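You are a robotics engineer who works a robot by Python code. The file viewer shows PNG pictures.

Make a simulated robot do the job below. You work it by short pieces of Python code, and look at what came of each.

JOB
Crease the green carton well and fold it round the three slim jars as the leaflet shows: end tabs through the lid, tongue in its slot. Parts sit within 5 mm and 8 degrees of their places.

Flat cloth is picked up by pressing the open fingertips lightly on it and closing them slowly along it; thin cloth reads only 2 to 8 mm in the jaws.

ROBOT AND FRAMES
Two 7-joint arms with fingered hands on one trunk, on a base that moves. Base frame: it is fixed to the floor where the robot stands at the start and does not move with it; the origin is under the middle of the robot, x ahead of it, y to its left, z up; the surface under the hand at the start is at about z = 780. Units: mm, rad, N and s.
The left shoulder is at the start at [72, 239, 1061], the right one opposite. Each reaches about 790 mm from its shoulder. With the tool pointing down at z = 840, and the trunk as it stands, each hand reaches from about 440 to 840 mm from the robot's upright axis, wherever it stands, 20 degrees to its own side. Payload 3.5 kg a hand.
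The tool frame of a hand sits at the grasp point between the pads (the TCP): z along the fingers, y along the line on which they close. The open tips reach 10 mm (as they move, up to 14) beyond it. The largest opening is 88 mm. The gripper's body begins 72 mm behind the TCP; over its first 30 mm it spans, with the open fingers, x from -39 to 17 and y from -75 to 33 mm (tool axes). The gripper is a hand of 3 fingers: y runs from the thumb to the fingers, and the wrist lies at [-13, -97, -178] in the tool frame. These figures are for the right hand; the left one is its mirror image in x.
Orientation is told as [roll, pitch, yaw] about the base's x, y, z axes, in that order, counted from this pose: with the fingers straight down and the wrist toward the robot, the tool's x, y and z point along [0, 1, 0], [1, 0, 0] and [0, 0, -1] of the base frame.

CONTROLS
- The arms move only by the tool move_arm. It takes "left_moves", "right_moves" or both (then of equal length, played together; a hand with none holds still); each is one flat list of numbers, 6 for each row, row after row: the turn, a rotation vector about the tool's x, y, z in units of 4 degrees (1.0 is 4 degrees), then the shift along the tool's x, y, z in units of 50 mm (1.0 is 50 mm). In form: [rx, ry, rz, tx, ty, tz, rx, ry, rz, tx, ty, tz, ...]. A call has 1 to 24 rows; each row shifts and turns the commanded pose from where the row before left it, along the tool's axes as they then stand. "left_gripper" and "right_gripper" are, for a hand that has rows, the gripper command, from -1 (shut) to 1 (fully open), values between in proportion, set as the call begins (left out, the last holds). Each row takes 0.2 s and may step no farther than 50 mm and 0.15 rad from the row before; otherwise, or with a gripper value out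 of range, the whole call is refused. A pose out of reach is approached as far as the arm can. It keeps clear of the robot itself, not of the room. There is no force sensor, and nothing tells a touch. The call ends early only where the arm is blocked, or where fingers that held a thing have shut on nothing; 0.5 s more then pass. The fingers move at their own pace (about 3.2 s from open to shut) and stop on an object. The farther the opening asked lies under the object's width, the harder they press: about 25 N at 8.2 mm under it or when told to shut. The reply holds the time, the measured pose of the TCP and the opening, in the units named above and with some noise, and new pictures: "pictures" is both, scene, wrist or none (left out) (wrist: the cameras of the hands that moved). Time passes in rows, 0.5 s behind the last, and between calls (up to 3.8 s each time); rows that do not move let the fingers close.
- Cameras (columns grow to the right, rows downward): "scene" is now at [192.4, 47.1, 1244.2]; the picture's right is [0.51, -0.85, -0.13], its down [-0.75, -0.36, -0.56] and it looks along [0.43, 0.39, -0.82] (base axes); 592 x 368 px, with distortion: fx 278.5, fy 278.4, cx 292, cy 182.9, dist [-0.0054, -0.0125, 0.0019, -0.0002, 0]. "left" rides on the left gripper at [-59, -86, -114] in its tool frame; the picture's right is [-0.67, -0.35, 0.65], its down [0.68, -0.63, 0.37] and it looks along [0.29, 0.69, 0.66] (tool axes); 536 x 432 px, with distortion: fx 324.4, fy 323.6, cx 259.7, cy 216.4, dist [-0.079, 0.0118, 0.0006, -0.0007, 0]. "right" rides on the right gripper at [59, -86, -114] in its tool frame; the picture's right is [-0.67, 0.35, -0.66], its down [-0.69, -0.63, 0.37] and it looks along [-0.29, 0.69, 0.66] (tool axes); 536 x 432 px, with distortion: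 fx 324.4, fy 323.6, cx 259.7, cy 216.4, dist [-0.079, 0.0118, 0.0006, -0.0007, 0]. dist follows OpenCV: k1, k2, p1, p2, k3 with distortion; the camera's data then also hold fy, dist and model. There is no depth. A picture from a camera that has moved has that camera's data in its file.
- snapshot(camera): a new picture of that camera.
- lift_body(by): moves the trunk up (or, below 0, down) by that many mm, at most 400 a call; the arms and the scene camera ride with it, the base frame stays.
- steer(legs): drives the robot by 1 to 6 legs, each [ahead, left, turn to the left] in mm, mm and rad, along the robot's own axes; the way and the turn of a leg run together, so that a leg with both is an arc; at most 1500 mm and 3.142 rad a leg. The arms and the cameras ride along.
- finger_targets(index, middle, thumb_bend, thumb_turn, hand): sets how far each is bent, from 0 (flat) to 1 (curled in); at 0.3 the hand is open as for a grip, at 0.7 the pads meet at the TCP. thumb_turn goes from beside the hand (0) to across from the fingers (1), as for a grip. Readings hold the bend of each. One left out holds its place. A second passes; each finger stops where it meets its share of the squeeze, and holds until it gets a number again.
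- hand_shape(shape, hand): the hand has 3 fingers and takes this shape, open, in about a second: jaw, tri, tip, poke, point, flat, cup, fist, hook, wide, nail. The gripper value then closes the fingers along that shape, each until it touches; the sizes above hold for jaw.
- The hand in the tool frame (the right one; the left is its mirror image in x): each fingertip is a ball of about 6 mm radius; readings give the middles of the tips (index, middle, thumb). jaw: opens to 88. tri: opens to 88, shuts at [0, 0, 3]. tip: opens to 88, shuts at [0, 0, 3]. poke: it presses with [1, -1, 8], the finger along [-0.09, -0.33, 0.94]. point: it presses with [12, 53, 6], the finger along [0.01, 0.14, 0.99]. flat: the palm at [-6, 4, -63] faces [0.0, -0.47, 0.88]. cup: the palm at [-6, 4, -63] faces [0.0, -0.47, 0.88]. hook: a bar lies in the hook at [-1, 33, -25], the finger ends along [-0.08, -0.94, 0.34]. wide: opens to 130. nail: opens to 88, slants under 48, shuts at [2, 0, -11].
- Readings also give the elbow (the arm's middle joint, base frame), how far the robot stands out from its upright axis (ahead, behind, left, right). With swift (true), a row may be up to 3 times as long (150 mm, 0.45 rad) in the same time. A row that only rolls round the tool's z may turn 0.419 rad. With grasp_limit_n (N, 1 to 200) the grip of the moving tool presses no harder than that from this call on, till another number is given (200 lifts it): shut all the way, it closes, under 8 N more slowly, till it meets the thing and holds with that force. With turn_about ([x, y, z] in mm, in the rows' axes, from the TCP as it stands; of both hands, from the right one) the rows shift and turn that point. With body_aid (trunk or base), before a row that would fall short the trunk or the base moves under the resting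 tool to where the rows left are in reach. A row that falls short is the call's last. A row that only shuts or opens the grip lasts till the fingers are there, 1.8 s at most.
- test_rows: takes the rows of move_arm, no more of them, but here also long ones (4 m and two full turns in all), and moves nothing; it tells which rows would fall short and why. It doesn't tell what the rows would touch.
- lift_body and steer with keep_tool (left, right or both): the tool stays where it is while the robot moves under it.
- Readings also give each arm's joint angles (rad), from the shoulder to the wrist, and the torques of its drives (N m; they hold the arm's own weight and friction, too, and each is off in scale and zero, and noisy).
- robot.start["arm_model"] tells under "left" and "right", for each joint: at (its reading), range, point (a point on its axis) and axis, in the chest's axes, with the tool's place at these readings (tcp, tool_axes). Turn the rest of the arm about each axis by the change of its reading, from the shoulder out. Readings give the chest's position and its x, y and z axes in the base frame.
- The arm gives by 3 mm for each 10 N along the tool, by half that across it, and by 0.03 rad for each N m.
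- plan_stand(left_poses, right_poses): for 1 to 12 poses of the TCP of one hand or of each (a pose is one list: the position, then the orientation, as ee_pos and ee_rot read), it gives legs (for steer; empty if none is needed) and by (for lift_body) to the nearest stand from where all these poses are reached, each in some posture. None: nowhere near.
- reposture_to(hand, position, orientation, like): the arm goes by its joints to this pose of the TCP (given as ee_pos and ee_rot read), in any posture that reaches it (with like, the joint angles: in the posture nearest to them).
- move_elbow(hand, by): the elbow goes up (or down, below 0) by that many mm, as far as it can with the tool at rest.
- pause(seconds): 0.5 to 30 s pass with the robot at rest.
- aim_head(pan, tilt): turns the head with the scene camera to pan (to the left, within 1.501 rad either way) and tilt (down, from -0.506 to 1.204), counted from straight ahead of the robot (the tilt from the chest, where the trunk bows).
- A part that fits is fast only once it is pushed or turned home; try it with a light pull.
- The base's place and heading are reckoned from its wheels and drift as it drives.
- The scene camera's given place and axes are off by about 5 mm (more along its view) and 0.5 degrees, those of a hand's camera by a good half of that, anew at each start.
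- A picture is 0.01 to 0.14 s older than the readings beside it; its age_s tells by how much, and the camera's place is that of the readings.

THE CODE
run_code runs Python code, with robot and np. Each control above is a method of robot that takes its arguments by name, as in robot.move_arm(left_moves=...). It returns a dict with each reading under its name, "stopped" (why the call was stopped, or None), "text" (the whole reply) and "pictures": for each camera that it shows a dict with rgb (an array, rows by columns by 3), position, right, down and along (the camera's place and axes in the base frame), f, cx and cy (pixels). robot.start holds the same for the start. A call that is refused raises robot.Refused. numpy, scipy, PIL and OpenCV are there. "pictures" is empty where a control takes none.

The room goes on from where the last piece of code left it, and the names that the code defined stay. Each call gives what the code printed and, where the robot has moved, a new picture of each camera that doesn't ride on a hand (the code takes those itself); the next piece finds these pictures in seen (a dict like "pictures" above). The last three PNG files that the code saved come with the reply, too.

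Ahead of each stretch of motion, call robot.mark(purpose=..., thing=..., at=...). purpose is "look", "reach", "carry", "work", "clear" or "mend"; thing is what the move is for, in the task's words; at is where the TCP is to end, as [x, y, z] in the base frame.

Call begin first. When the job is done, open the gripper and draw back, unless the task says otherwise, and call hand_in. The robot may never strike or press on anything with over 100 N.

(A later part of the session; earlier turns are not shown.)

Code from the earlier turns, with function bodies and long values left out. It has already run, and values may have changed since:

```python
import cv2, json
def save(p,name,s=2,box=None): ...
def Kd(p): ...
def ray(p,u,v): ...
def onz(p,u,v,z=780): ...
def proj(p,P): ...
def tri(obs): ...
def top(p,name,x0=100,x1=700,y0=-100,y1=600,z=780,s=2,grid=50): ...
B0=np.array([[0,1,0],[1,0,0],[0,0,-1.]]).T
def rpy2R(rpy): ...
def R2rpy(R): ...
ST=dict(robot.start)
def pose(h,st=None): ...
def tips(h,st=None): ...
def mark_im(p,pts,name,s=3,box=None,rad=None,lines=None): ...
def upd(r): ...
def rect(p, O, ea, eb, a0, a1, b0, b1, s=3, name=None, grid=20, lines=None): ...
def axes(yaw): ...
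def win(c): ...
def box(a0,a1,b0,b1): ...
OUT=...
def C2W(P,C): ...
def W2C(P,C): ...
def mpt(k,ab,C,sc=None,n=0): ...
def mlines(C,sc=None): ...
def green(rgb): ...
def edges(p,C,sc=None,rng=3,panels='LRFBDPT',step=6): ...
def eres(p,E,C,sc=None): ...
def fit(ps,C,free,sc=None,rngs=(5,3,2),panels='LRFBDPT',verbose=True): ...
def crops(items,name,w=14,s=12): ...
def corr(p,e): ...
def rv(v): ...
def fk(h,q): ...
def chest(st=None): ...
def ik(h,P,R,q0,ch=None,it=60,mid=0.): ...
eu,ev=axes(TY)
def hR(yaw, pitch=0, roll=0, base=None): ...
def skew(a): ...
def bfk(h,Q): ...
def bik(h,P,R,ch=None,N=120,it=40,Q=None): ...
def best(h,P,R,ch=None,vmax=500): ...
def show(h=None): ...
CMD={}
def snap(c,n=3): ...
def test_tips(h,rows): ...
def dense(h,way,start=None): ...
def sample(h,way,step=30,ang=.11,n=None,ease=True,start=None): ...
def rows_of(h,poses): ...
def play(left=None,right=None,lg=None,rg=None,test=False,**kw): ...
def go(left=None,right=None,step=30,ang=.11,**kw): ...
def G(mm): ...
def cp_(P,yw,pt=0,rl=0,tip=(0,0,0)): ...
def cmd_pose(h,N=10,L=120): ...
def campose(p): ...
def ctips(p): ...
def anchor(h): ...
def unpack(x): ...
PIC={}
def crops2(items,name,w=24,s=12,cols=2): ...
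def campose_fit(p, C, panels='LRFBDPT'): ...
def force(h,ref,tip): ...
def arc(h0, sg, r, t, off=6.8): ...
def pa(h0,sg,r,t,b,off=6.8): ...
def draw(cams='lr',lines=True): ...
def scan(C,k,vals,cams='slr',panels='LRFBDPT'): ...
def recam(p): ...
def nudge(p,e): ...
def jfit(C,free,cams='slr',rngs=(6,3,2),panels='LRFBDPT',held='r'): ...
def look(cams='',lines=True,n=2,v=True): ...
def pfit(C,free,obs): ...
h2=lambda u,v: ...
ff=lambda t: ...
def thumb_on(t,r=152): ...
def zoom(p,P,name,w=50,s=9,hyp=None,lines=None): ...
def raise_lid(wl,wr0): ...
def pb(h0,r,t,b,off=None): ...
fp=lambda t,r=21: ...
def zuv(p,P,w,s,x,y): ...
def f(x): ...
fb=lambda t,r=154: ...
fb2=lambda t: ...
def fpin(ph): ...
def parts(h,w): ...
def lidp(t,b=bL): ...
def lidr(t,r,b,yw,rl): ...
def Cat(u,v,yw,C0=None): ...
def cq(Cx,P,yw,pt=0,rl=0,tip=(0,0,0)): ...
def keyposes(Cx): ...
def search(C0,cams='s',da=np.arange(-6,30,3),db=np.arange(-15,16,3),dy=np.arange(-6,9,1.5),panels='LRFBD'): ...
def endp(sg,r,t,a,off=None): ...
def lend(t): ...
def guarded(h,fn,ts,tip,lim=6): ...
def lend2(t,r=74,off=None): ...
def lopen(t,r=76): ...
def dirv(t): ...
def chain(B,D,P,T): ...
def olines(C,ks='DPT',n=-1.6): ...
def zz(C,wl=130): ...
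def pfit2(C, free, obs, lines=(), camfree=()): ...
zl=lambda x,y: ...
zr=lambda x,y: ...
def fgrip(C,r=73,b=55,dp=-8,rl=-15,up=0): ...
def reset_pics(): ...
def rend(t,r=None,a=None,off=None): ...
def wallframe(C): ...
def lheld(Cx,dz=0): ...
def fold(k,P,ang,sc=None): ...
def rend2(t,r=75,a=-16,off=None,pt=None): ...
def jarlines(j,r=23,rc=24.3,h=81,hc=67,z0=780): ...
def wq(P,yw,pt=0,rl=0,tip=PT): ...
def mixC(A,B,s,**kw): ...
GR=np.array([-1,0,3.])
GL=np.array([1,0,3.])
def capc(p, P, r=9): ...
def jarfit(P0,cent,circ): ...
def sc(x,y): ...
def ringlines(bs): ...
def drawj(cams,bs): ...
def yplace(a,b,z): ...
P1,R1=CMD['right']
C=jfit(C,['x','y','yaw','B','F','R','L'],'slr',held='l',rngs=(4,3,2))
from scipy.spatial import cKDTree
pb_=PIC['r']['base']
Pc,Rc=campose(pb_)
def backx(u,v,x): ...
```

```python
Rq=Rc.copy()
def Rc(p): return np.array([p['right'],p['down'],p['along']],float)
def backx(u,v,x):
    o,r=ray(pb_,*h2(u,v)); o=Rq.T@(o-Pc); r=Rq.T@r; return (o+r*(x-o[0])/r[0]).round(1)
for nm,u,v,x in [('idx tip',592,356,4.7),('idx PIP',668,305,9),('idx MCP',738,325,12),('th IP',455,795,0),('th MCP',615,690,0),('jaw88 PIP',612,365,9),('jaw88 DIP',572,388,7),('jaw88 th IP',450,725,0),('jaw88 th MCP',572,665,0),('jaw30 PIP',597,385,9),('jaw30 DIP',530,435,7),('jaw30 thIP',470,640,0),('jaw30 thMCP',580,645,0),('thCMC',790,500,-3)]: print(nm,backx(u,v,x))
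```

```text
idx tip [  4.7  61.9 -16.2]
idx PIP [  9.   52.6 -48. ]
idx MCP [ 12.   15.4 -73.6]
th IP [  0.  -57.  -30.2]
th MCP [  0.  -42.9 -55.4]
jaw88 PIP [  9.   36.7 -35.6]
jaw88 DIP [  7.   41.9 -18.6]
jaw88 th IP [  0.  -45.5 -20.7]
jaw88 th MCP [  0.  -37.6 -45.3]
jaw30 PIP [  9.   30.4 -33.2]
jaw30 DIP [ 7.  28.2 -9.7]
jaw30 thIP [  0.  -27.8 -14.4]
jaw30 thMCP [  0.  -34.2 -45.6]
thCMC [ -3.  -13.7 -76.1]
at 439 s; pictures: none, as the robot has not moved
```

```python
def _panelpts():
    poly={'L':[OUT['L'][0]],'R':[OUT['R'][0]],'F':OUT['F'],'B':[list(OUT['B'][0])+list(OUT['B'][1])[::-1]],'D':[list(OUT['D'][0])+list(OUT['D'][1])[::-1]]+list(OUT['D'][2:]),'P':[list(OUT['P'][0])+list(OUT['P'][1])[::-1]],'T':OUT['T']}
    out={}
    for k,ps_ in poly.items():
        ps_=[np.array(q,np.float32) for q in ps_]; lo,hi=ps_[0].min(0),ps_[0].max(0); pts=[]
        for x in np.arange(lo[0],hi[0],2.):
            for y in np.arange(lo[1],hi[1],2.):
                if cv2.pointPolygonTest(ps_[0],(float(x),float(y)),False)>=0 and all(cv2.pointPolygonTest(q,(float(x),float(y)),False)<0 for q in ps_[1:]): pts.append((x,y))
        for q in ps_:
            for a,b in zip(q,np.roll(q,-1,0)): pts+=list(np.linspace(a,b,max(2,int(np.linalg.norm(b-a)))))
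        out[k]=np.array(pts,float)
    return out
PP=_panelpts()
def cloud(Cx):
    P=[mpt(k,PP[k],Cx,None,-.8) for k in PP]; return cKDTree(np.vstack(P)),np.concatenate([[k]*len(PP[k]) for k in PP])
def handballs(o,h='right'):
    I=lambda *v:np.array([np.interp(o,[0,30,55,88,126],[x[i] for x in v]) for i in range(2)])
    tip=I((6,3),(21,3),(33,3),(49.5,2.5),(68,-10.3)); dip=I((19,-3),(31,-7),(41,-9),(53,-11),(70,-24)); pip=I((35,-20),(42,-26),(48,-29),(55,-32),(68,-45)); mcp=np.array([33,-67])
    tt=I((-7,3),(-22,3),(-34.5,2.5),(-50,1),(-69.4,-10.5)); ip=I((-19,-12),(-28,-15),(-36,-18),(-45.5,-21),(-57,-30)); tm=I((-31,-41),(-34,-44),(-36,-45),(-38,-47),(-43,-55))
    seg={'idx tip':[((5,*tip),6)]*2,'mid tip':[((-9.2,*tip),6)]*2,'th tip':[((0,*tt),6.5)]*2,
     'idx':[((6,*dip),7),((9,*pip),7.5),((12,*mcp),8)],'mid':[((-11,*dip),7),((-13,*pip),7.5),((-15,*mcp),8)],
     'thumb':[((0,*ip),9),((0,*tm),10.5),((-3,-18,-75),17)],'palm':[((-2,22,-76),20),((-11,-25,-108),27),((-13,-65,-140),36),((-13,-97,-178),50)],'cam':[((62,-92,-120),22)]*2}
    out={}
    for k,s in seg.items():
        a=np.vstack([np.linspace(np.r_[s[i][0],s[i][1]],np.r_[s[i+1][0],s[i+1][1]],8) for i in range(len(s)-1)])
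        if h=='left': a[:,0]*=-1
        out[k]=a
    return out
def gaps(w,o,cl,h='right',lim=14):
    T,nm=cl; res={}
    for k,a in handballs(o,h).items():
        X=w[0]+a[:,:3]@w[1].T; d,j=T.query(X); d=d-a[:,3]-.8; i=np.argmin(d); res[k]=(d[i],nm[j[i]])
        g=X[:,2]-a[:,3]-np.where(X@ev-a[:,3]<-110,818,780); 
        if g.min()<res[k][0] : res[k]=(g.min(),'table')
        elif g.min()<4: res[k+'_']=(g.min(),'table')
    return {k:'%.1f%s'%v for k,v in res.items() if v[0]<lim}
def sideR(th,yw,rl): return rv([0,0,C['yaw']])@rv([0,np.radians(th),0])@rv([0,0,np.radians(yw)])@rv([np.radians(rl),0,0])@B0
FW=np.array([-2.3,68,-10.3])
def side(P,th,yw,rl,tip=FW): R=sideR(th,yw,rl); return (C2W(P,C)-R@tip,R)
def Dof(B): return np.interp(B,[12,50,90],[53,54,60])
def backp(B,gap=0,yw=13,b=None):
    th=np.interp(B,[12,40,76],[32,22,-5]); rl=np.interp(B,[12,50],[50,58]); r=np.interp(B,[12,30,50,76],[92,82,70,55]); b=b or -88
    Lh,E,_,_=chain(B,Dof(B),78,88); H=np.array([32.5,0]); R=sideR(th,yw,rl); ea,eb=axes(C['yaw'])
    offs=[np.array([(R@(q-FW))@ea,(R@(q-FW))[2]]) for q in (np.array([4.7,68.6,-11.2]),np.array([-9.3,67.5,-9.3]))]
    def sd(p,a,b_): t=np.clip((p-a)@(b_-a)/((b_-a)@(b_-a)),0,1); return np.linalg.norm(p-a-t*(b_-a))
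    for ph in np.arange(B-25,B+5,.05):
        m=H+r*dirv(ph)
        if min(min(sd(m+q,H,Lh),sd(m+q,Lh,E)) for q in offs)<7.6+gap: break
    return side((m[0],b,m[1]),th,yw,rl)
C.update(F=67,D=53,B=11.8)
for B in (12,16,22,30,40,50,60,68,76):
    w=backp(B); print(B,W2C(w[0]+w[1]@FW,C).round(1),gaps(w,126,cloud(dict(C,B=B,D=Dof(B)))),best('right',*w)[:60])
cl=cloud(dict(C,B=76,D=58))
for yw in (8,4,0,-3): print(yw,gaps(backp(76,0,yw),126,cl))
F74=np.array([-2.1,42.5,2.7]); cl=cloud(dict(C,B=90,D=90,F=90,P=85))
for yw in (0,-5,-9):
    w=side((40.3,-89,50),0,yw,58,F74); print(yw,gaps(w,74,cl),best('right',*w))
```

```text
12 [123.5 -88.   13.5] {'idx tip': '-0.8D', 'mid tip': '2.7B', 'th tip': '13.5R', 'idx': '0.5D', 'mid': '4.3D'} mg 0.96 [ 1.3   0.58 -1.17  1.55  1.52 -0.81  1.82] elbow u 
16 [120.7 -88.   16.5] {'idx tip': '-0.8D', 'mid tip': '5.3B', 'th tip': '13.5R', 'idx': '1.9D', 'mid': '4.9D'} mg 0.93 [ 1.29  0.59 -1.16  1.59  1.45 -0.8   1.86] elbow u 
22 [116.1 -88.   21.9] {'idx tip': '-0.6B', 'mid tip': '7.6B', 'th tip': '13.5R', 'idx': '3.3D', 'mid': '5.5D'} mg 0.88 [ 1.1   0.49 -0.91  1.63  1.34 -1.01  1.86] elbow u 
30 [108.4 -88.   30.9] {'idx tip': '-0.5B', 'mid tip': '7.5B', 'th tip': '13.6R', 'idx': '1.3D', 'mid': '5.6D'} mg 0.81 [ 1.06  0.5  -0.9   1.7   1.24 -1.01  1.91] elbow u 
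40 [ 97.  -88.   40.2] {'idx tip': '-0.6B', 'mid tip': '6.5B', 'idx': '-1.2B', 'mid': '7.1B'} mg 0.73 [ 0.93  0.41 -0.77  1.79  1.13 -1.12  1.89] elbow u 
50 [ 85.  -88.   46.3] {'idx tip': '-0.6B', 'mid tip': '6.1B', 'idx': '-2.7D', 'mid': '7.2B'} mg 0.64 [ 0.94  0.48 -0.89  1.88  0.91 -0.97  1.99] elbow u 
60 [ 73.  -88.   49.8] {'idx tip': '-0.6B', 'mid tip': '5.6B', 'th tip': '11.8F', 'idx': '-3.5D', 'mid': '7.1B'} mg 0.57 [ 0.96  0.53 -1.    1.94  0.67 -0.91  2.11] elbow u 
68 [ 63.7 -88.   50.8] {'idx tip': '-0.7B', 'mid tip': '5.2B', 'th tip': '11.7F', 'idx': '-2.3D', 'mid': '6.9B'} mg 0.54 [ 1.02  0.57 -1.14  1.98  0.44 -0.88  2.29] elbow u 
76 [ 55.  -88.   50.2] {'idx tip': '-0.7B', 'mid tip': '4.8B', 'idx': '-1.5B', 'mid': '6.8B'} mg 0.52 [ 0.93  0.54 -1.12  1.99  0.3  -0.89  2.23] elbow u 
8 {'idx tip': '-0.6B', 'mid tip': '4.3B', 'idx': '-2.7B', 'mid': '5.4B', 'thumb': '11.5F'}
4 {'idx tip': '-0.5B', 'mid tip': '3.9B', 'idx': '-3.7B', 'mid': '4.3B', 'thumb': '4.4F'}
0 {'idx tip': '-0.5B', 'mid tip': '3.4B', 'idx': '-4.7B', 'mid': '3.1B', 'thumb': '-0.8F'}
-3 {'idx tip': '-0.5B', 'mid tip': '3.1B', 'idx': '-5.3B', 'mid': '2.3B', 'thumb': '-4.1F'}
0 {'idx tip': '0.2B', 'mid tip': '0.2B', 'th tip': '-0.6F', 'idx': '4.6B', 'mid': '5.3B', 'thumb': '-1.7F'} mg 0.13 [ 1.2   0.55 -1.37  2.03  0.3  -1.24  2.88] elbow u 291 v -323 z 938 | worst v -64
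-5 {'idx tip': '0.5B', 'mid tip': '-0.1B', 'th tip': '-0.9F', 'idx': '4.0B', 'mid': '4.2B', 'thumb': '-3.9F'} mg 0.34 [ 0.96  0.42 -1.15  2.02  0.28 -1.36  2.66] elbow u 246 v -308 z 872 | worst v -36
-9 {'idx tip': '0.8B', 'mid tip': '-0.4B', 'th tip': '-1.7F', 'idx': '3.5B', 'mid': '3.3B', 'thumb': '-3.9F'} mg 0.17 [ 1.02  0.4  -1.22  2.01  0.29 -1.48  2.83] elbow u 258 v -297 z 883 | worst v -10
at 439 s; pictures: none, as the robot has not moved
```

```python
def bestz(h,P,R,zmin=940):
    Q,pts,mg=bik(h,P,R,N=200); q0=np.array(ST[h+'_joint angles'])
    ok=(pts[:,3,2]>zmin)&(np.sign(Q[:,5])==np.sign(q0[5]))&(np.abs(Q[:,5])<2.1)&(np.abs(Q-q0)[:,[2,4,6]].max(1)<2.8)
    if not ok.any(): return 'none'
    i=np.argmax(np.where(ok,mg,-1)); return 'mg %.2f %s elb z %.0f (max %.0f)'%(mg[i],Q[i],pts[i,3,2],pts[ok,3,2].max())
for th,yw,rl in [(0,0,50),(0,0,45),(8,0,50),(8,3,50),(8,0,45),(14,3,48),(8,3,42)]:
    w=side((40.3+th*.1,-87,50-th*1.2),th,yw,rl,F74); print(th,yw,rl,W2C(w[0]+w[1]@np.array([0,-43.3,1.7]),C).round(),gaps(w,74,cl,lim=20),bestz('right',*w))
for th,yw,rl in [(0,3,48),(5,3,48),(0,13,48)]:
    w=side((52,-85,45),th,yw,rl); print(th,yw,rl,W2C(w[0]+w[1]@np.array([0,-69.4,-10.5]),C).round(),gaps(w,126,cloud(dict(C,B=78,D=58)),lim=20),bestz('right',*w))
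```

```text
0 0 50 [-46. -86.  52.] {'idx tip': '0.2B', 'mid tip': '0.2B', 'th tip': '-0.6F', 'idx': '4.6B', 'mid': '4.8B', 'thumb': '-4.4F'} mg 0.23 [ 1.24  0.51 -1.33  2.02  0.5  -1.38  2.77] elb z 945 (max 999)
0 0 45 [-46. -86.  52.] {'idx tip': '0.3B', 'mid tip': '0.2B', 'th tip': '-0.6F', 'idx': '3.7D', 'mid': '4.8B', 'thumb': '-5.0F', 'palm': '19.1D'} mg 0.24 [ 1.31  0.49 -1.35  2.01  0.62 -1.46  2.76] elb z 962 (max 1022)
8 0 50 [-44. -86.  55.] {'idx tip': '1.8B', 'mid tip': '0.3B', 'th tip': '-2.5F', 'idx': '7.4B', 'mid': '5.7B', 'thumb': '-7.1F'} mg 0.28 [ 1.24  0.52 -1.28  1.99  0.65 -1.31  2.73] elb z 948 (max 1012)
8 3 50 [-43. -91.  55.] {'idx tip': '1.5B', 'mid tip': '0.5B', 'th tip': '-2.6F', 'idx': '7.6B', 'mid': '6.5B', 'thumb': '-2.9F'} mg 0.29 [ 1.29  0.56 -1.33  1.99  0.64 -1.21  2.71] elb z 965 (max 1030)
8 0 45 [-44. -86.  55.] {'idx tip': '1.7B', 'mid tip': '0.3B', 'th tip': '-2.5F', 'idx': '7.4B', 'mid': '5.9B', 'thumb': '-8.5F', 'palm': '16.5D'} mg 0.33 [ 1.28  0.5  -1.26  1.98  0.76 -1.4   2.68] elb z 954 (max 1041)
14 3 48 [-41. -91.  56.] {'idx tip': '2.6B', 'mid tip': '0.6B', 'th tip': '-5.1F', 'idx': '9.6B', 'mid': '7.2B', 'thumb': '-2.3F', 'palm': '19.1D'} mg 0.22 [ 1.46  0.59 -1.46  1.96  0.76 -1.09  2.79] elb z 1011 (max 1061)
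8 3 42 [-43. -91.  54.] {'idx tip': '1.4B', 'mid tip': '0.6B', 'th tip': '-2.6F', 'idx': '7.6B', 'mid': '6.7B', 'thumb': '-5.3F', 'palm': '15.4D'} mg 0.34 [ 1.39  0.53 -1.35  1.97  0.82 -1.32  2.66] elb z 987 (max 1082)
0 3 48 [-85. -91.  47.] {'idx tip': '0.8B', 'mid tip': '3.5B', 'th tip': '17.0F', 'idx': '-4.2B', 'mid': '3.1B', 'thumb': '-2.0F', 'palm': '18.3R'} mg 0.24 [ 1.28  0.49 -1.39  2.    0.5  -1.35  2.76] elb z 950 (max 1005)
5 3 48 [-85. -91.  59.] {'idx tip': '1.3B', 'mid tip': '3.0B', 'th tip': '11.7F', 'idx': '-3.1B', 'mid': '3.5B', 'thumb': '-5.3F', 'palm': '15.6D'} mg 0.26 [ 1.29  0.5  -1.35  2.    0.61 -1.32  2.74] elb z 956 (max 1019)
0 13 48 [ -82. -115.   47.] {'idx tip': '-0.0B', 'mid tip': '4.2B', 'th tip': '18.5F', 'idx': '-2.6B', 'mid': '6.0B', 'thumb': '15.9F'} mg 0.46 [ 1.29  0.59 -1.39  2.01  0.49 -1.06  2.54] elb z 966 (max 1053)
at 439 s; pictures: none, as the robot has not moved
```

```python
def backp(B,gap=0,yw=13,b=None):
    th=np.interp(B,[12,40,78],[34,26,0]); rl=np.interp(B,[12,50],[50,52]); r=np.interp(B,[12,30,50,78],[92,82,68,52]); b=b or np.interp(B,[12,78],[-88,-86])
    Lh,E,_,_=chain(B,Dof(B),78,88); H=np.array([32.5,0]); R=sideR(th,yw,rl); ea,eb=axes(C['yaw'])
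    offs=[np.array([(R@(q-FW))@ea,(R@(q-FW))[2]]) for q in (np.array([4.7,68.6,-11.2]),np.array([-9.3,67.5,-9.3]))]
    def sd(p,a,b_): t=np.clip((p-a)@(b_-a)/((b_-a)@(b_-a)),0,1); return np.linalg.norm(p-a-t*(b_-a))
    for ph in np.arange(B-25,B+5,.05):
        m=H+r*dirv(ph)
        if min(min(sd(m+q,H,Lh),sd(m+q,Lh,E)) for q in offs)<7.6+gap: break
    return side((m[0],b,m[1]),th,yw,rl)
C.update(x=340.4,y=253.5,yaw=np.radians(4.6),R=90.7,L=91.5)
P0,R0=CMD['left']; P1,R1=CMD['right']
wr=[(P1+[0,0,25],R1),cq(C,(20,-45,125),33,0,3,GR),cq(C,(55,-135,120),25,-5,20,GR),side((140,-140,55),26,16,42),side((138,-112,18),34,13,50)]
wl=[(P0+[0,0,22],R0),cq(C,(135,165,118),13,0,0,GL),cq(C,(85,130,152),8,0,0,GL),cq(C,(55,66,168),3,0,0,GL),cq(C,(2,59.5,165),0,0,0,GL)]
Rr=sample('right',wr,22,.1); L=[CMD['left']]*3+sample('left',wl,n=len(Rr)-3)
cl=cloud(C)
for w in Rr: 
    g=gaps(w,126,cl,lim=12)
    if g: print(W2C(w[0],C).round(),g)
play(L,Rr,test=True)
```

```text
[  78. -125.   58.] {'idx tip': '8.8D'}
[  79. -118.   52.] {'idx tip': '10.4D', 'mid tip': '8.6table', 'mid': '11.2table'}
19 rows: ['every row is in reach']
at 439 s; pictures: scene
```

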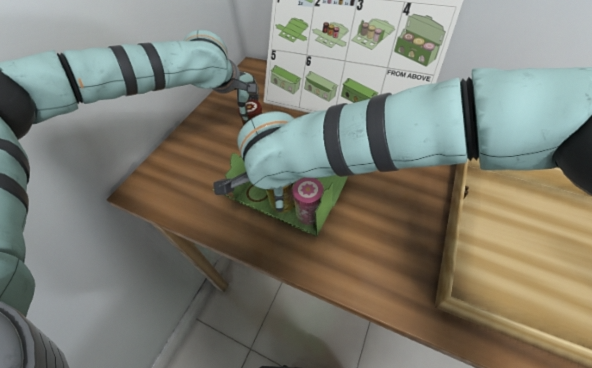

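```python
robot.mark(purpose='carry',thing='brown jar',at=wl[-1][0].round().tolist())
play(L,Rr); look('')
C=jfit(C,['x','y','yaw','B','F','R','L'],'slr',held='',rngs=(4,3,2)); drawj('slr',[-61.5,0,61.5])
```

```text
left err [-0.6 -2.4  1.2] tips [[31.0, 50.6, 166.6], [29.3, 65.7, 166.3], [-31.5, 55.5, 166.9]] op 45.8 tq [8.22, 2.31, 5.49, -1.73, -0.21, 0.01, 0.05] q [ 1.72  1.71 -1.43  2.32  1.55 -1.18  1.38] elb 85 486 1174
right err [1.5 1.4 2.1] tips [[145.0, -107.1, 24.7], [140.5, -114.2, 13.8], [29.6, -142.1, 98.3]] op 129.5 tq [15.92, 3.49, 7.59, 0.84, -0.14, 0.31, 0.16] q [ 1.55  0.71 -1.51  1.55  1.83 -0.52  1.63] elb 327 -336 1047
jfit {'x': 340.9, 'y': 253.71, 'yaw': 4.45, 'B': 12.07, 'F': 66.86, 'R': 90.52, 'L': 91.03}
    s [ 0.32  0.02 -0.   -0.01 -0.01 -0.  ] {'L': 15, 'R': 13, 'F': 82, 'B': 18, 'D': 31, 'P': 18} rms 0.38
    l [-0.66 -0.16 -0.33 -0.02  0.07 -0.11] {'L': 15, 'R': 4, 'F': 23, 'B': 7, 'D': 21, 'P': 6} rms 0.63
    r [-1.64  0.02 -0.72  0.02  0.07  0.1 ] {'L': 7, 'R': 9, 'F': 2, 'B': 24, 'D': 33, 'P': 7} rms 0.32
at 444 s; pictures: scene, v_s.png, v_l.png, v_r.png
```

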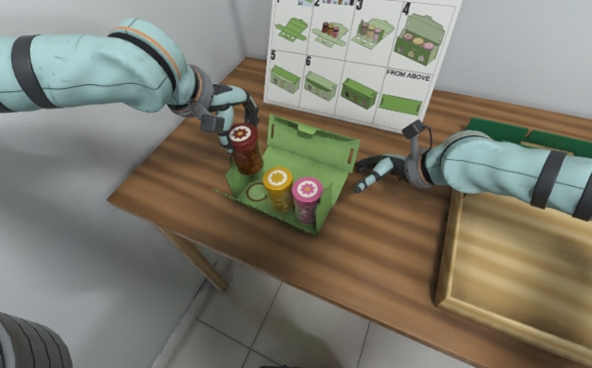

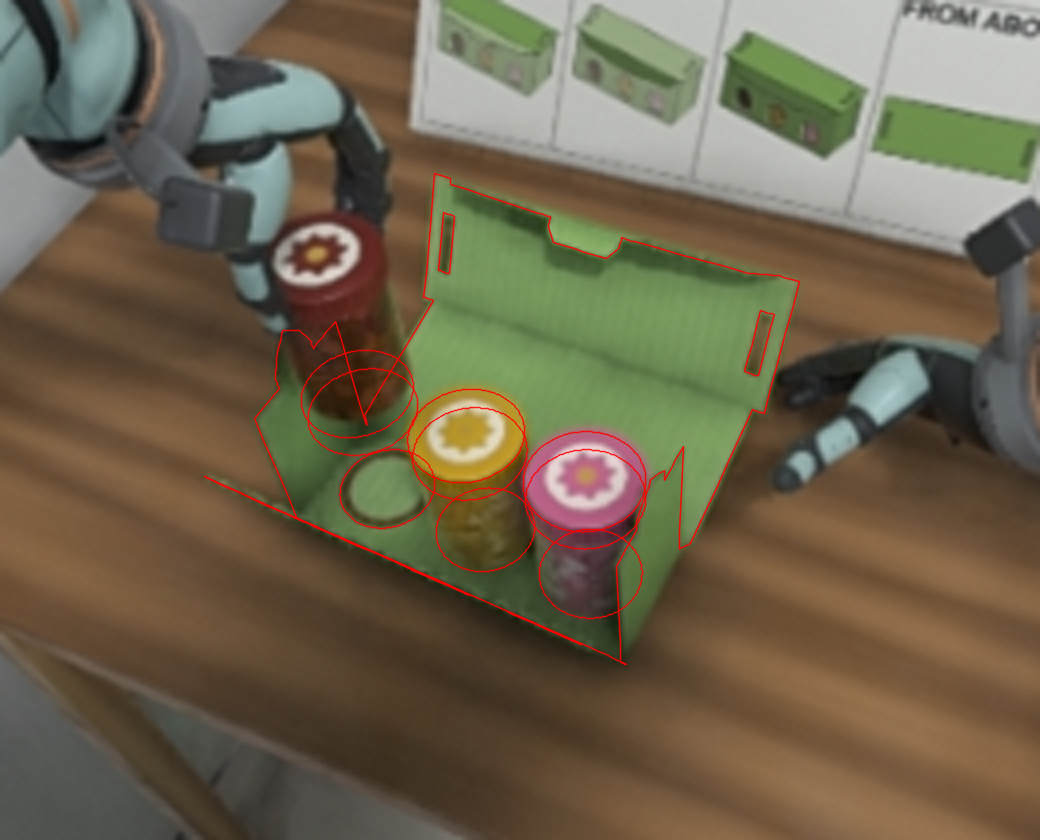

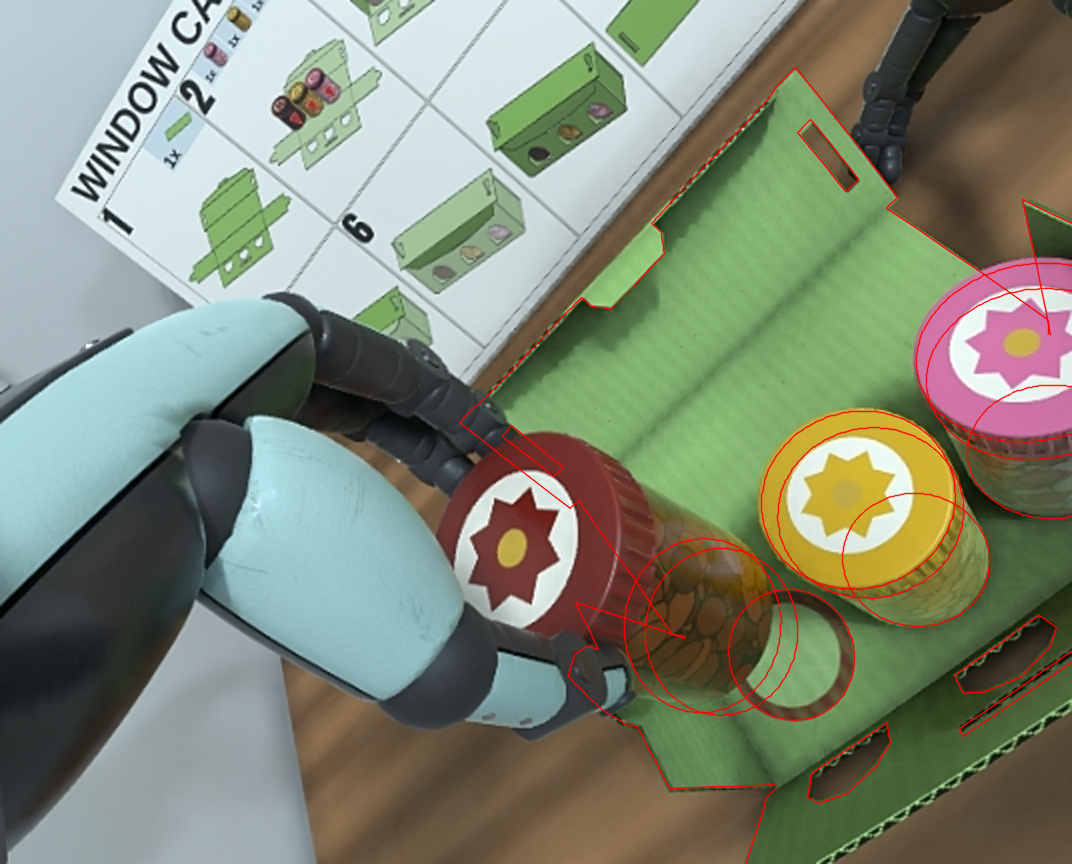

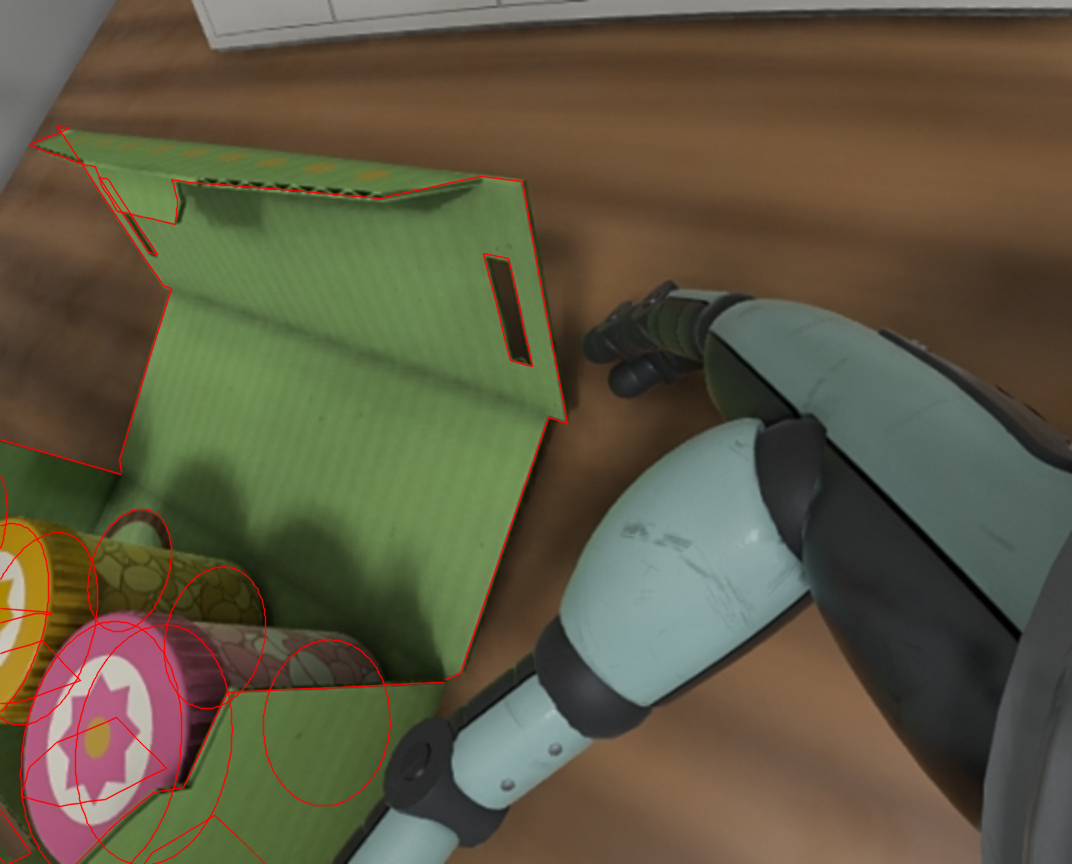

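```python
pl,pr,ps=PIC['l'],PIC['r'],PIC['s']
print('pink',W2C(tri([(pl,*h2(1022,342)),(pr,*h2(97,738)),(ps,*sc(585,475))])[0],C),'yellow',W2C(tri([(pl,*h2(848,493)),(ps,*sc(466,431))])[0],C))
ft,tp=jarfit(C2W((0,59,92),C),[(pl,h2(512,547)),(ps,sc(316,254))],[(pl,26,0,[h2(773,612),h2(755,672),h2(700,703),h2(755,560)]),(pl,27.5,81,[h2(545,432),h2(470,472),h2(622,530),h2(600,605)])])
g=CMD['left'][0]+CMD['left'][1]@GL; offb=(ft+tp)/2-g; offb[2]=0; print(W2C(g,C),offb)
def bplace(a,b,z): w=cq(C,(a,b,z),0,0,0,GL); return (w[0]-offb,w[1])
if np.linalg.norm(offb)<5:
    wl=[bplace(-.5,60.5,150),bplace(-.5,60.5,98),bplace(-.5,61,80)]
    L=sample('left',wl,16)+sample('left',[bplace(-.5,61,73)],4,start=wl[-1])
    robot.mark(purpose='carry',thing='brown jar',at=L[-1][0].round().tolist())
    play(L); look('')
    C=jfit(C,['x','y','yaw','B','F','R','L'],'slr',held='l',rngs=(4,3,2)); drawj('slr',[-61.5,0,61.5])
```

```text
pink [  1.67 -61.93  81.95] yellow [ 0.4  -0.16 82.87]
jar foot [-2.  58.1 93.2] top [ -1.3  57.6 174.2] res [ 0.8  0.2  0.4  0.1 -0.1  0.3 -0.4 -0.  -0.4 -0.3  1.  -0.5]
[  1.33  59.33 165.  ] [-2.86 -1.71  0.  ]
left err [-0.4 -0.6 -0.9] tips [[31.6, 55.5, 72.5], [29.9, 70.6, 72.1], [-30.9, 60.2, 72.9]] op 45.8 tq [8.19, 3.99, 5.26, -0.18, -0.16, -0.05, 0.09] q [ 1.51  1.61 -1.53  2.3   1.14 -1.03  1.52] elb 107 486 1144
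right err [ 0.1 -0.3  2.2] tips [[143.3, -108.6, 24.8], [138.9, -115.7, 14.0], [28.0, -143.8, 98.4]] op 129.5 tq [15.67, 2.97, 7.74, 0.7, -0.13, 0.23, 0.16] q [ 1.55  0.71 -1.51  1.55  1.83 -0.51  1.63] elb 327 -334 1049
jfit {'x': 340.29, 'y': 253.2, 'yaw': 4.67, 'B': 11.85, 'F': 66.71, 'R': 90.69, 'L': 89.97}
    s [ 0.37  0.02  0.01  0.01  0.   -0.01] {'L': 9, 'R': 12, 'F': 78, 'B': 16, 'D': 32, 'P': 19} rms 0.37
    l [-1.5  -0.28 -0.03  0.09  0.08 -0.14] {'L': 15, 'F': 21, 'B': 3, 'D': 4, 'P': 7} rms 1.66
    r [-1.01  0.19 -0.63  0.01  0.1   0.18] {'L': 7, 'R': 9, 'F': 2, 'B': 24, 'D': 33, 'P': 7} rms 0.29
at 446 s; pictures: scene, v_s.png, v_l.png, v_r.png
```

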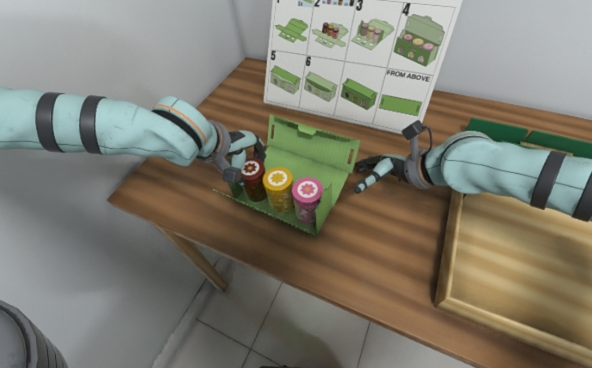

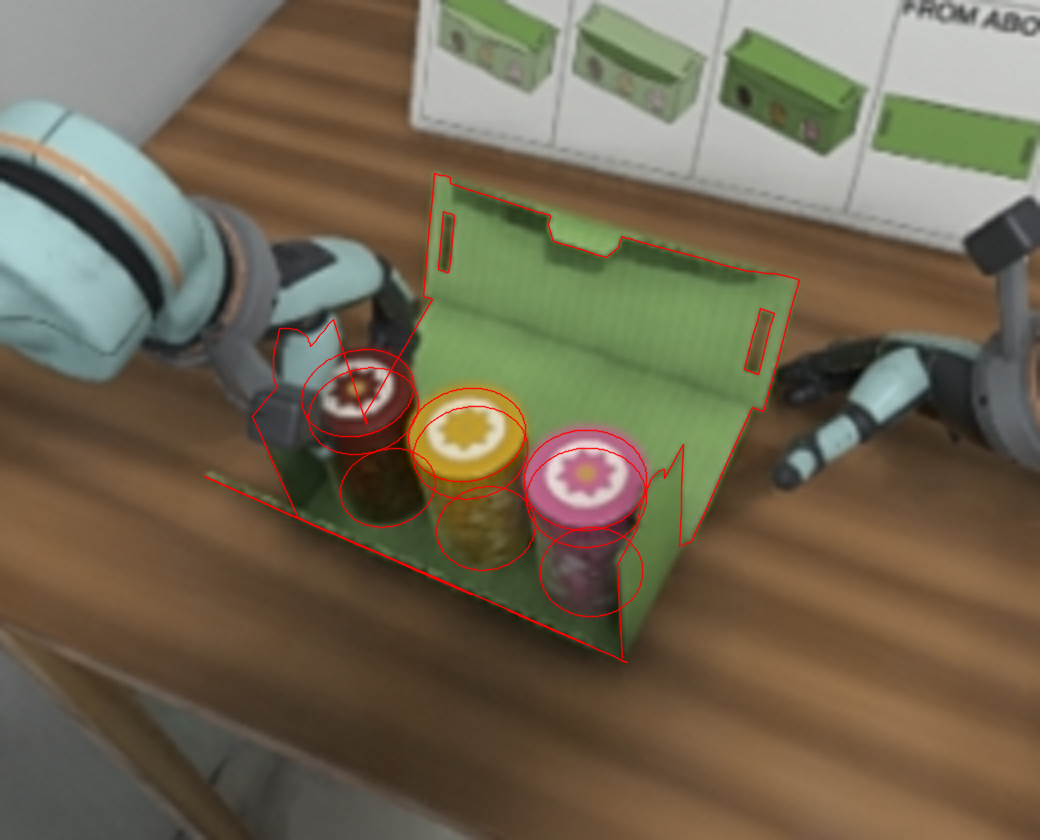

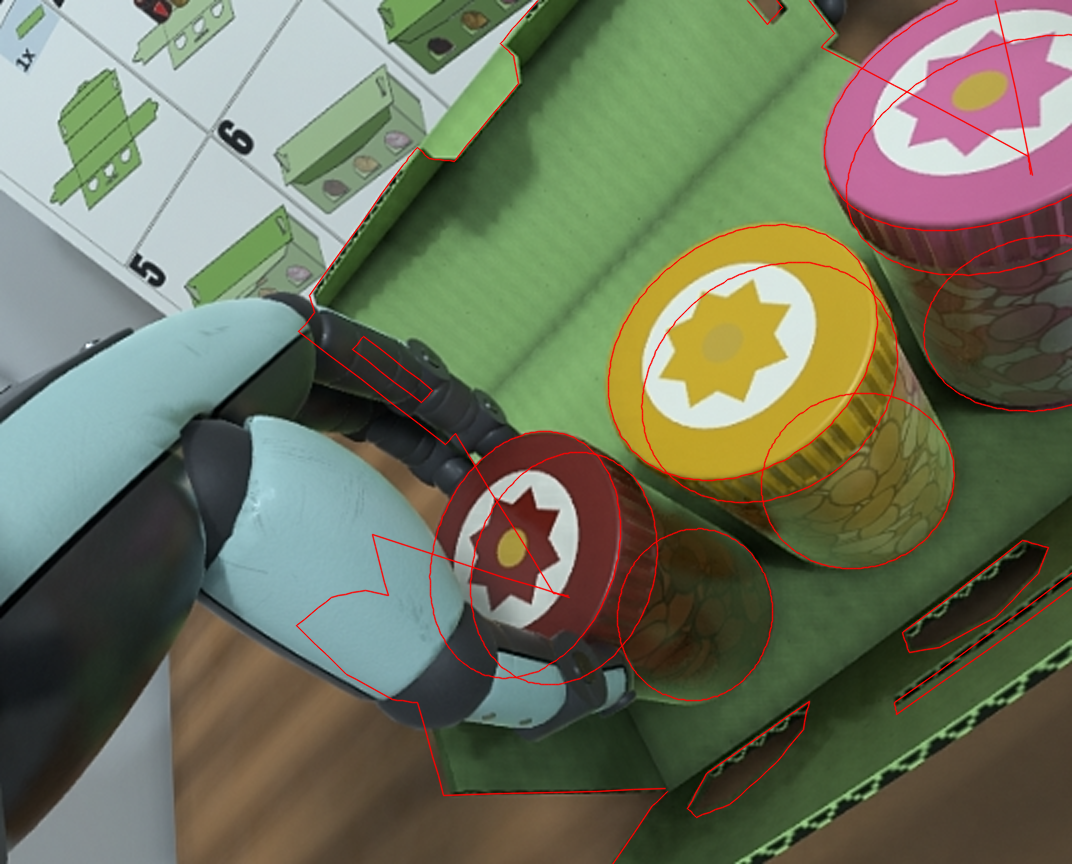

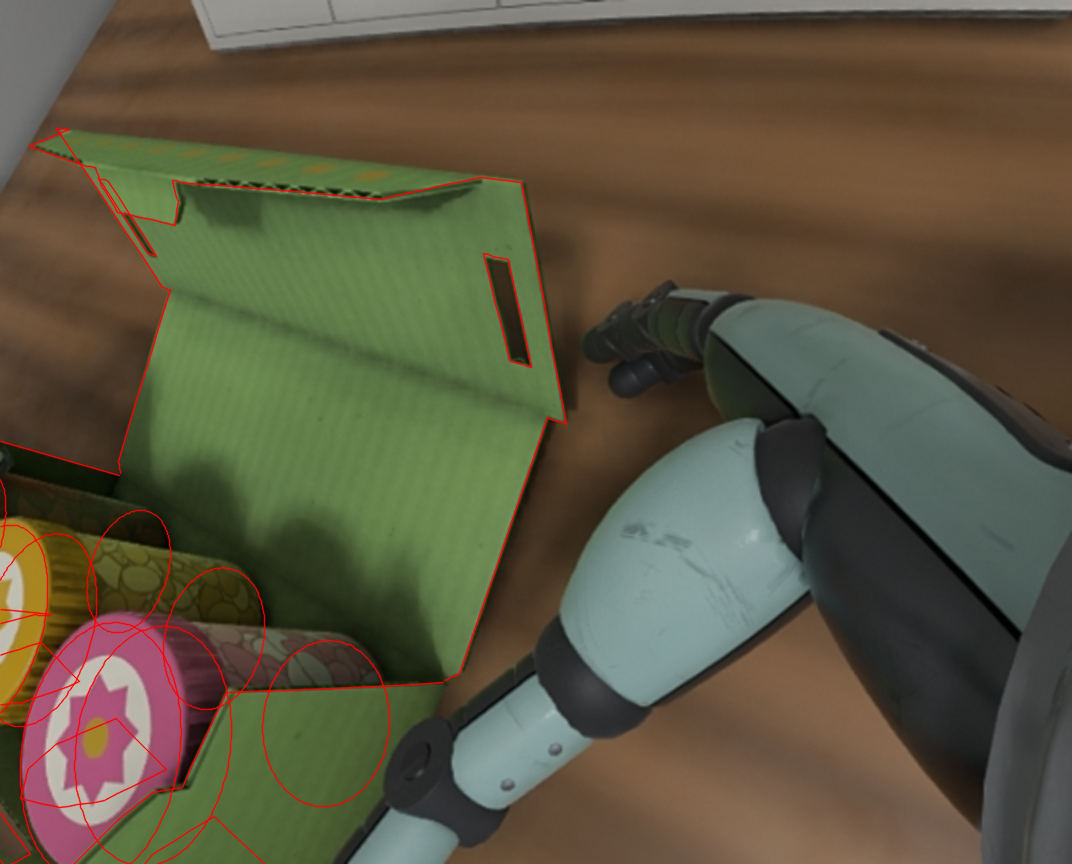

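```python
C.update(L=91.2)
P0,R0=CMD['left']
wl=[(P0+[0,0,30],R0),cq(C,(0,66,130),0,0,0,GL),cq(C,(-8,112,172),-12,2,-8,GL)]
robot.mark(purpose='clear',thing='brown jar',at=wl[-1][0].round().tolist())
play([(P0-[0,0,.3],R0)],lg=G(68)); print(ST['left_opening'])
L=sample('left',wl,20)
wr=[side((133,-94,14.5),34,13,50),backp(12,1)]
Rr=[CMD['right']]*2+sample('right',wr,9)+sample('right',[backp(B) for B in range(15,52,3)],9,.06,start=wr[-1])
if ST['left_opening']>60 and play(L,Rr,test=True):
    robot.mark(purpose='work',thing='back of the green carton',at=Rr[-1][0].round().tolist())
    play(L,Rr); look('')
    C=scan(C,'B',np.arange(40,62,1.),'slr','B'); C=scan(C,'D',np.arange(45,75,1.),'slr','DP')
    C=jfit(C,['x','y','yaw','B','D','P','F','R','L'],'slr',held='',rngs=(4,3,2)); drawj('slr',[])
```

```text
68.1
15 rows: ['every row is in reach']
left err [-2.8 -1.5 -0.4] tips [[27.0, 96.5, 173.1], [30.5, 110.7, 171.1], [-51.0, 117.6, 170.6]] op 68.2 tq [5.64, 2.66, 5.45, -1.63, -0.02, 0.22, 0.09] q [ 1.63  1.91 -1.44  2.17  1.93 -0.8   0.56] elb 19 494 1180
right err [3.  0.1 1.2] tips [[90.0, -84.1, 53.7], [87.8, -90.2, 41.3], [-41.9, -118.1, 92.5]] op 130.0 tq [12.77, 1.09, 6.86, 2.24, -0.18, 0.3, 0.1] q [ 1.47  0.69 -1.44  1.88  0.85 -0.69  2.46] elb 322 -340 1026
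scan B 43.0 31 17
scan D 63.0 33 26
jfit {'x': 336.75, 'y': 252.55, 'yaw': 4.31, 'B': 40.22, 'D': 68.26, 'P': 46.96, 'F': 64.58, 'R': 93.48, 'L': 89.66}
    s [ 0.67  0.09 -0.18 -0.   -0.05 -0.02] {'L': 22, 'R': 7, 'F': 56, 'B': 17, 'D': 5, 'P': 12, 'T': 1} rms 1.21
    l [-5.69  0.57  6.39 -0.04  0.06  0.21] {'L': 12, 'F': 11, 'B': 8, 'D': 25, 'P': 12} rms 1.32
    r [-3.34 -1.83  9.42 -1.66  0.21  0.05] {'L': 6, 'F': 19, 'B': 15, 'D': 9, 'P': 10} rms 1.83
at 451 s; pictures: scene, v_s.png, v_l.png, v_r.png
```

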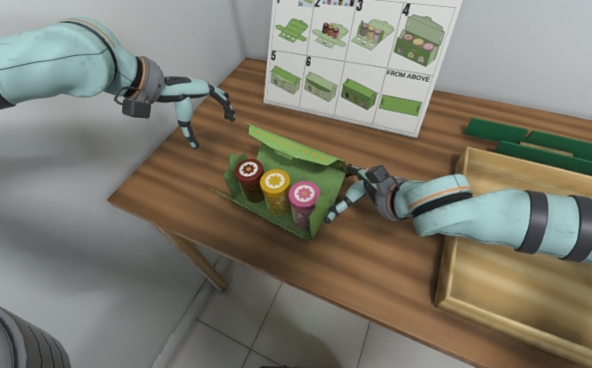

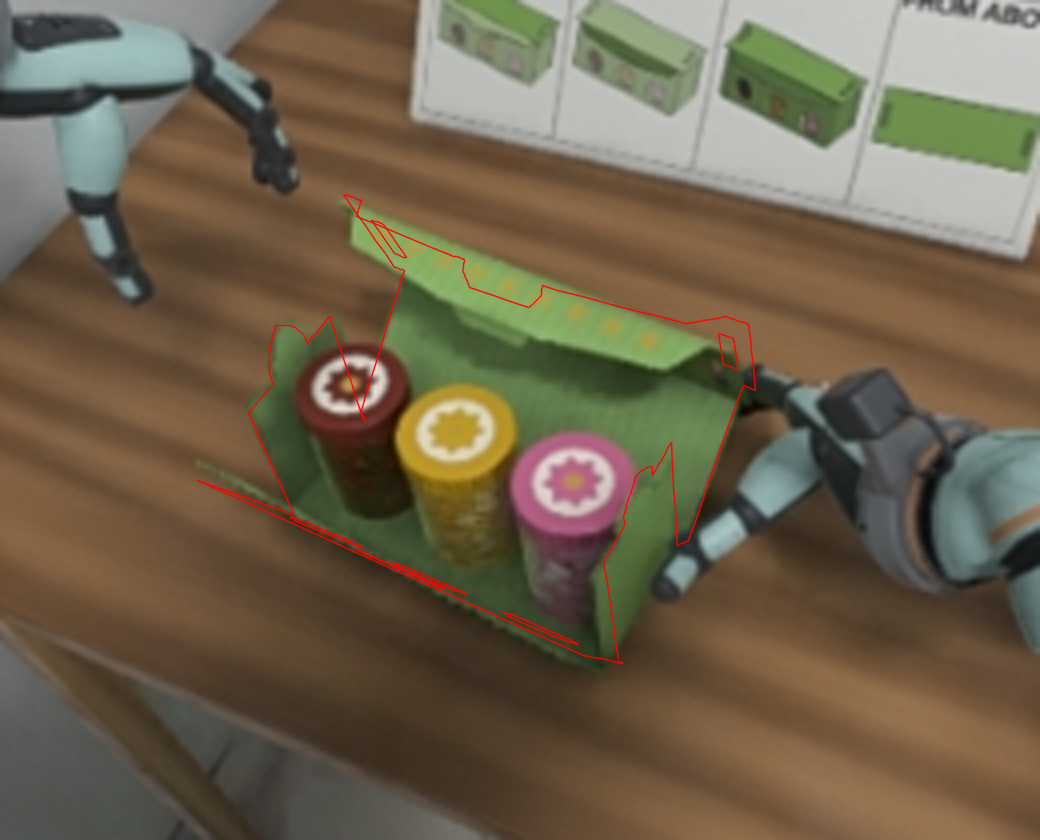

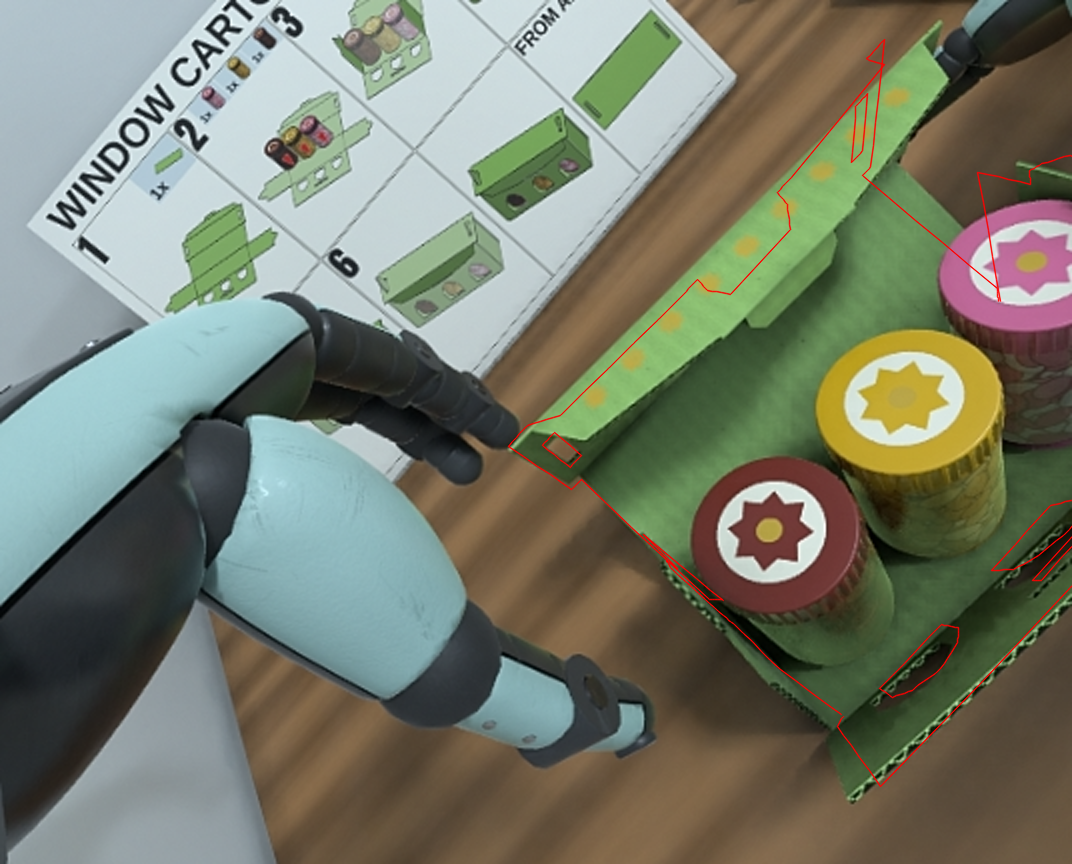

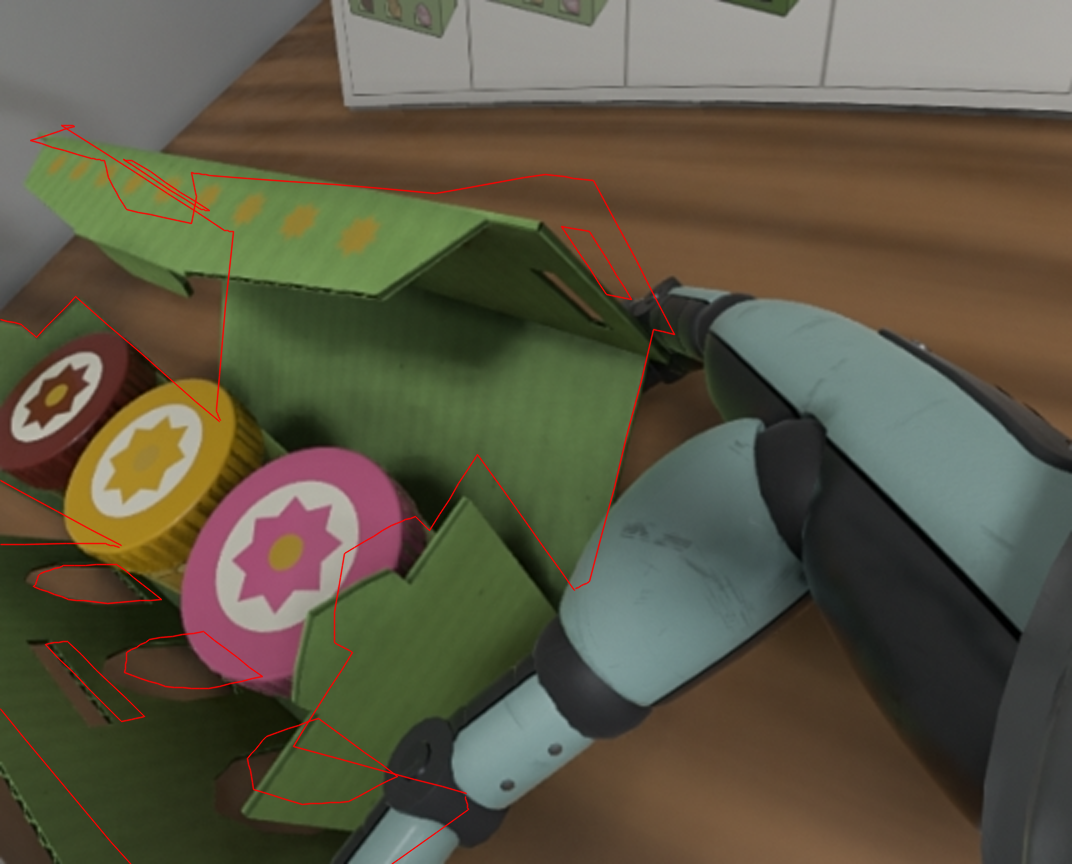

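```python
reset_pics(); pl,pr,ps=PIC['l'],PIC['r'],PIC['s']
obs=[(pl,'F',(-128.7,103.3),0,h2(847,797)),(pl,'D',(201.2,110),0,h2(510,447)),(pl,'D',(123.3,110),0,h2(573,484)),(pl,'D',(201.2,-110),0,h2(941,22)),(pl,'R',(32.7,-188),0,h2(1017,166)),(pl,'T',(242.5,15.7),-1.6,h2(768,327)),(pl,'T',(242.5,-15.7),-1.6,h2(833,264)),
     (pr,'D',(201.2,-110),0,h2(540,231)),(pr,'P',(221.6,-87.5),0,h2(385,299)),(pr,'P',(230,-20.7),0,h2(190,277)),(pr,'T',(242.5,-15.7),0,h2(193,294)),(pr,'R',(32.7,-188),0,h2(463,498)),(pr,'R',(-38.3,-188),0,h2(243,811)),(pr,'R',(-2.8,-207),0,h2(305,613)),(pr,'L',(32.7,188),0,h2(83,303))]
C=pfit2(dict(C,P=78,F=66.8,R=90.7,L=91.2,yaw=0.),['x','y','yaw','B','D','P','T','F','R'],obs,(),(pl,pr))
C=jfit(C,['x','y','yaw','B','D','F','R','L'],'slr',held='',rngs=(4,3,2)); drawj('slr',[-61.5,0,61.5])
print(W2C(CMD['right'][0]+np.array(ST['right_fingertips'])@CMD['right'][1].T,C).round(1),ST['right_fingertips'])
```

```text
pfit2 {'x': 334.0, 'y': 255.96, 'yaw': 0.48, 'B': 44.29, 'D': 67.71, 'P': 80.67, 'T': 76.86, 'F': 67.92, 'R': 90.86} [ 0.5 -0.5 -0.1  0.2 -0.7 -0.3 -1.  -0.4  0.8 -1.  -0.   1.2 -0.1  0.8  0.5 -0.7  1.3  1.2 -5.8 -3.8  4.3  3.7 -0.8  1.2 -0.1 -1.1  0.2  0.2  0.3 -1. ] [ 0.5  1.4  0.8 -0.5 -1.4  3.1]
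jfit {'x': 331.15, 'y': 253.92, 'yaw': 0.81, 'B': 45.48, 'D': 66.69, 'F': 68.1, 'R': 91.07, 'L': 91.57}
    s [ 0.4   0.15 -0.2   0.   -0.07 -0.01] {'L': 23, 'R': 11, 'F': 79, 'B': 17, 'D': 11, 'P': 7} rms 0.44
    l [-0.96 -0.14 -0.2  -0.34  0.39  0.1 ] {'L': 26, 'R': 3, 'F': 22, 'B': 15, 'D': 27, 'P': 7} rms 0.68
    r [-2.18 -0.81  0.36 -0.13  0.29  0.08] {'L': 6, 'R': 6, 'F': 35, 'B': 13, 'D': 19, 'P': 12, 'T': 3} rms 1.08
[[ 101.6  -79.    52.1]
 [  99.8  -85.2   39.7]
 [ -27.5 -122.    91.5]] [[5.0, 71.0, -13.5], [-8.7, 71.4, -10.8], [0.1, -70.5, -12.7]]
at 451 s; pictures: v_s.png, v_l.png, v_r.png
```

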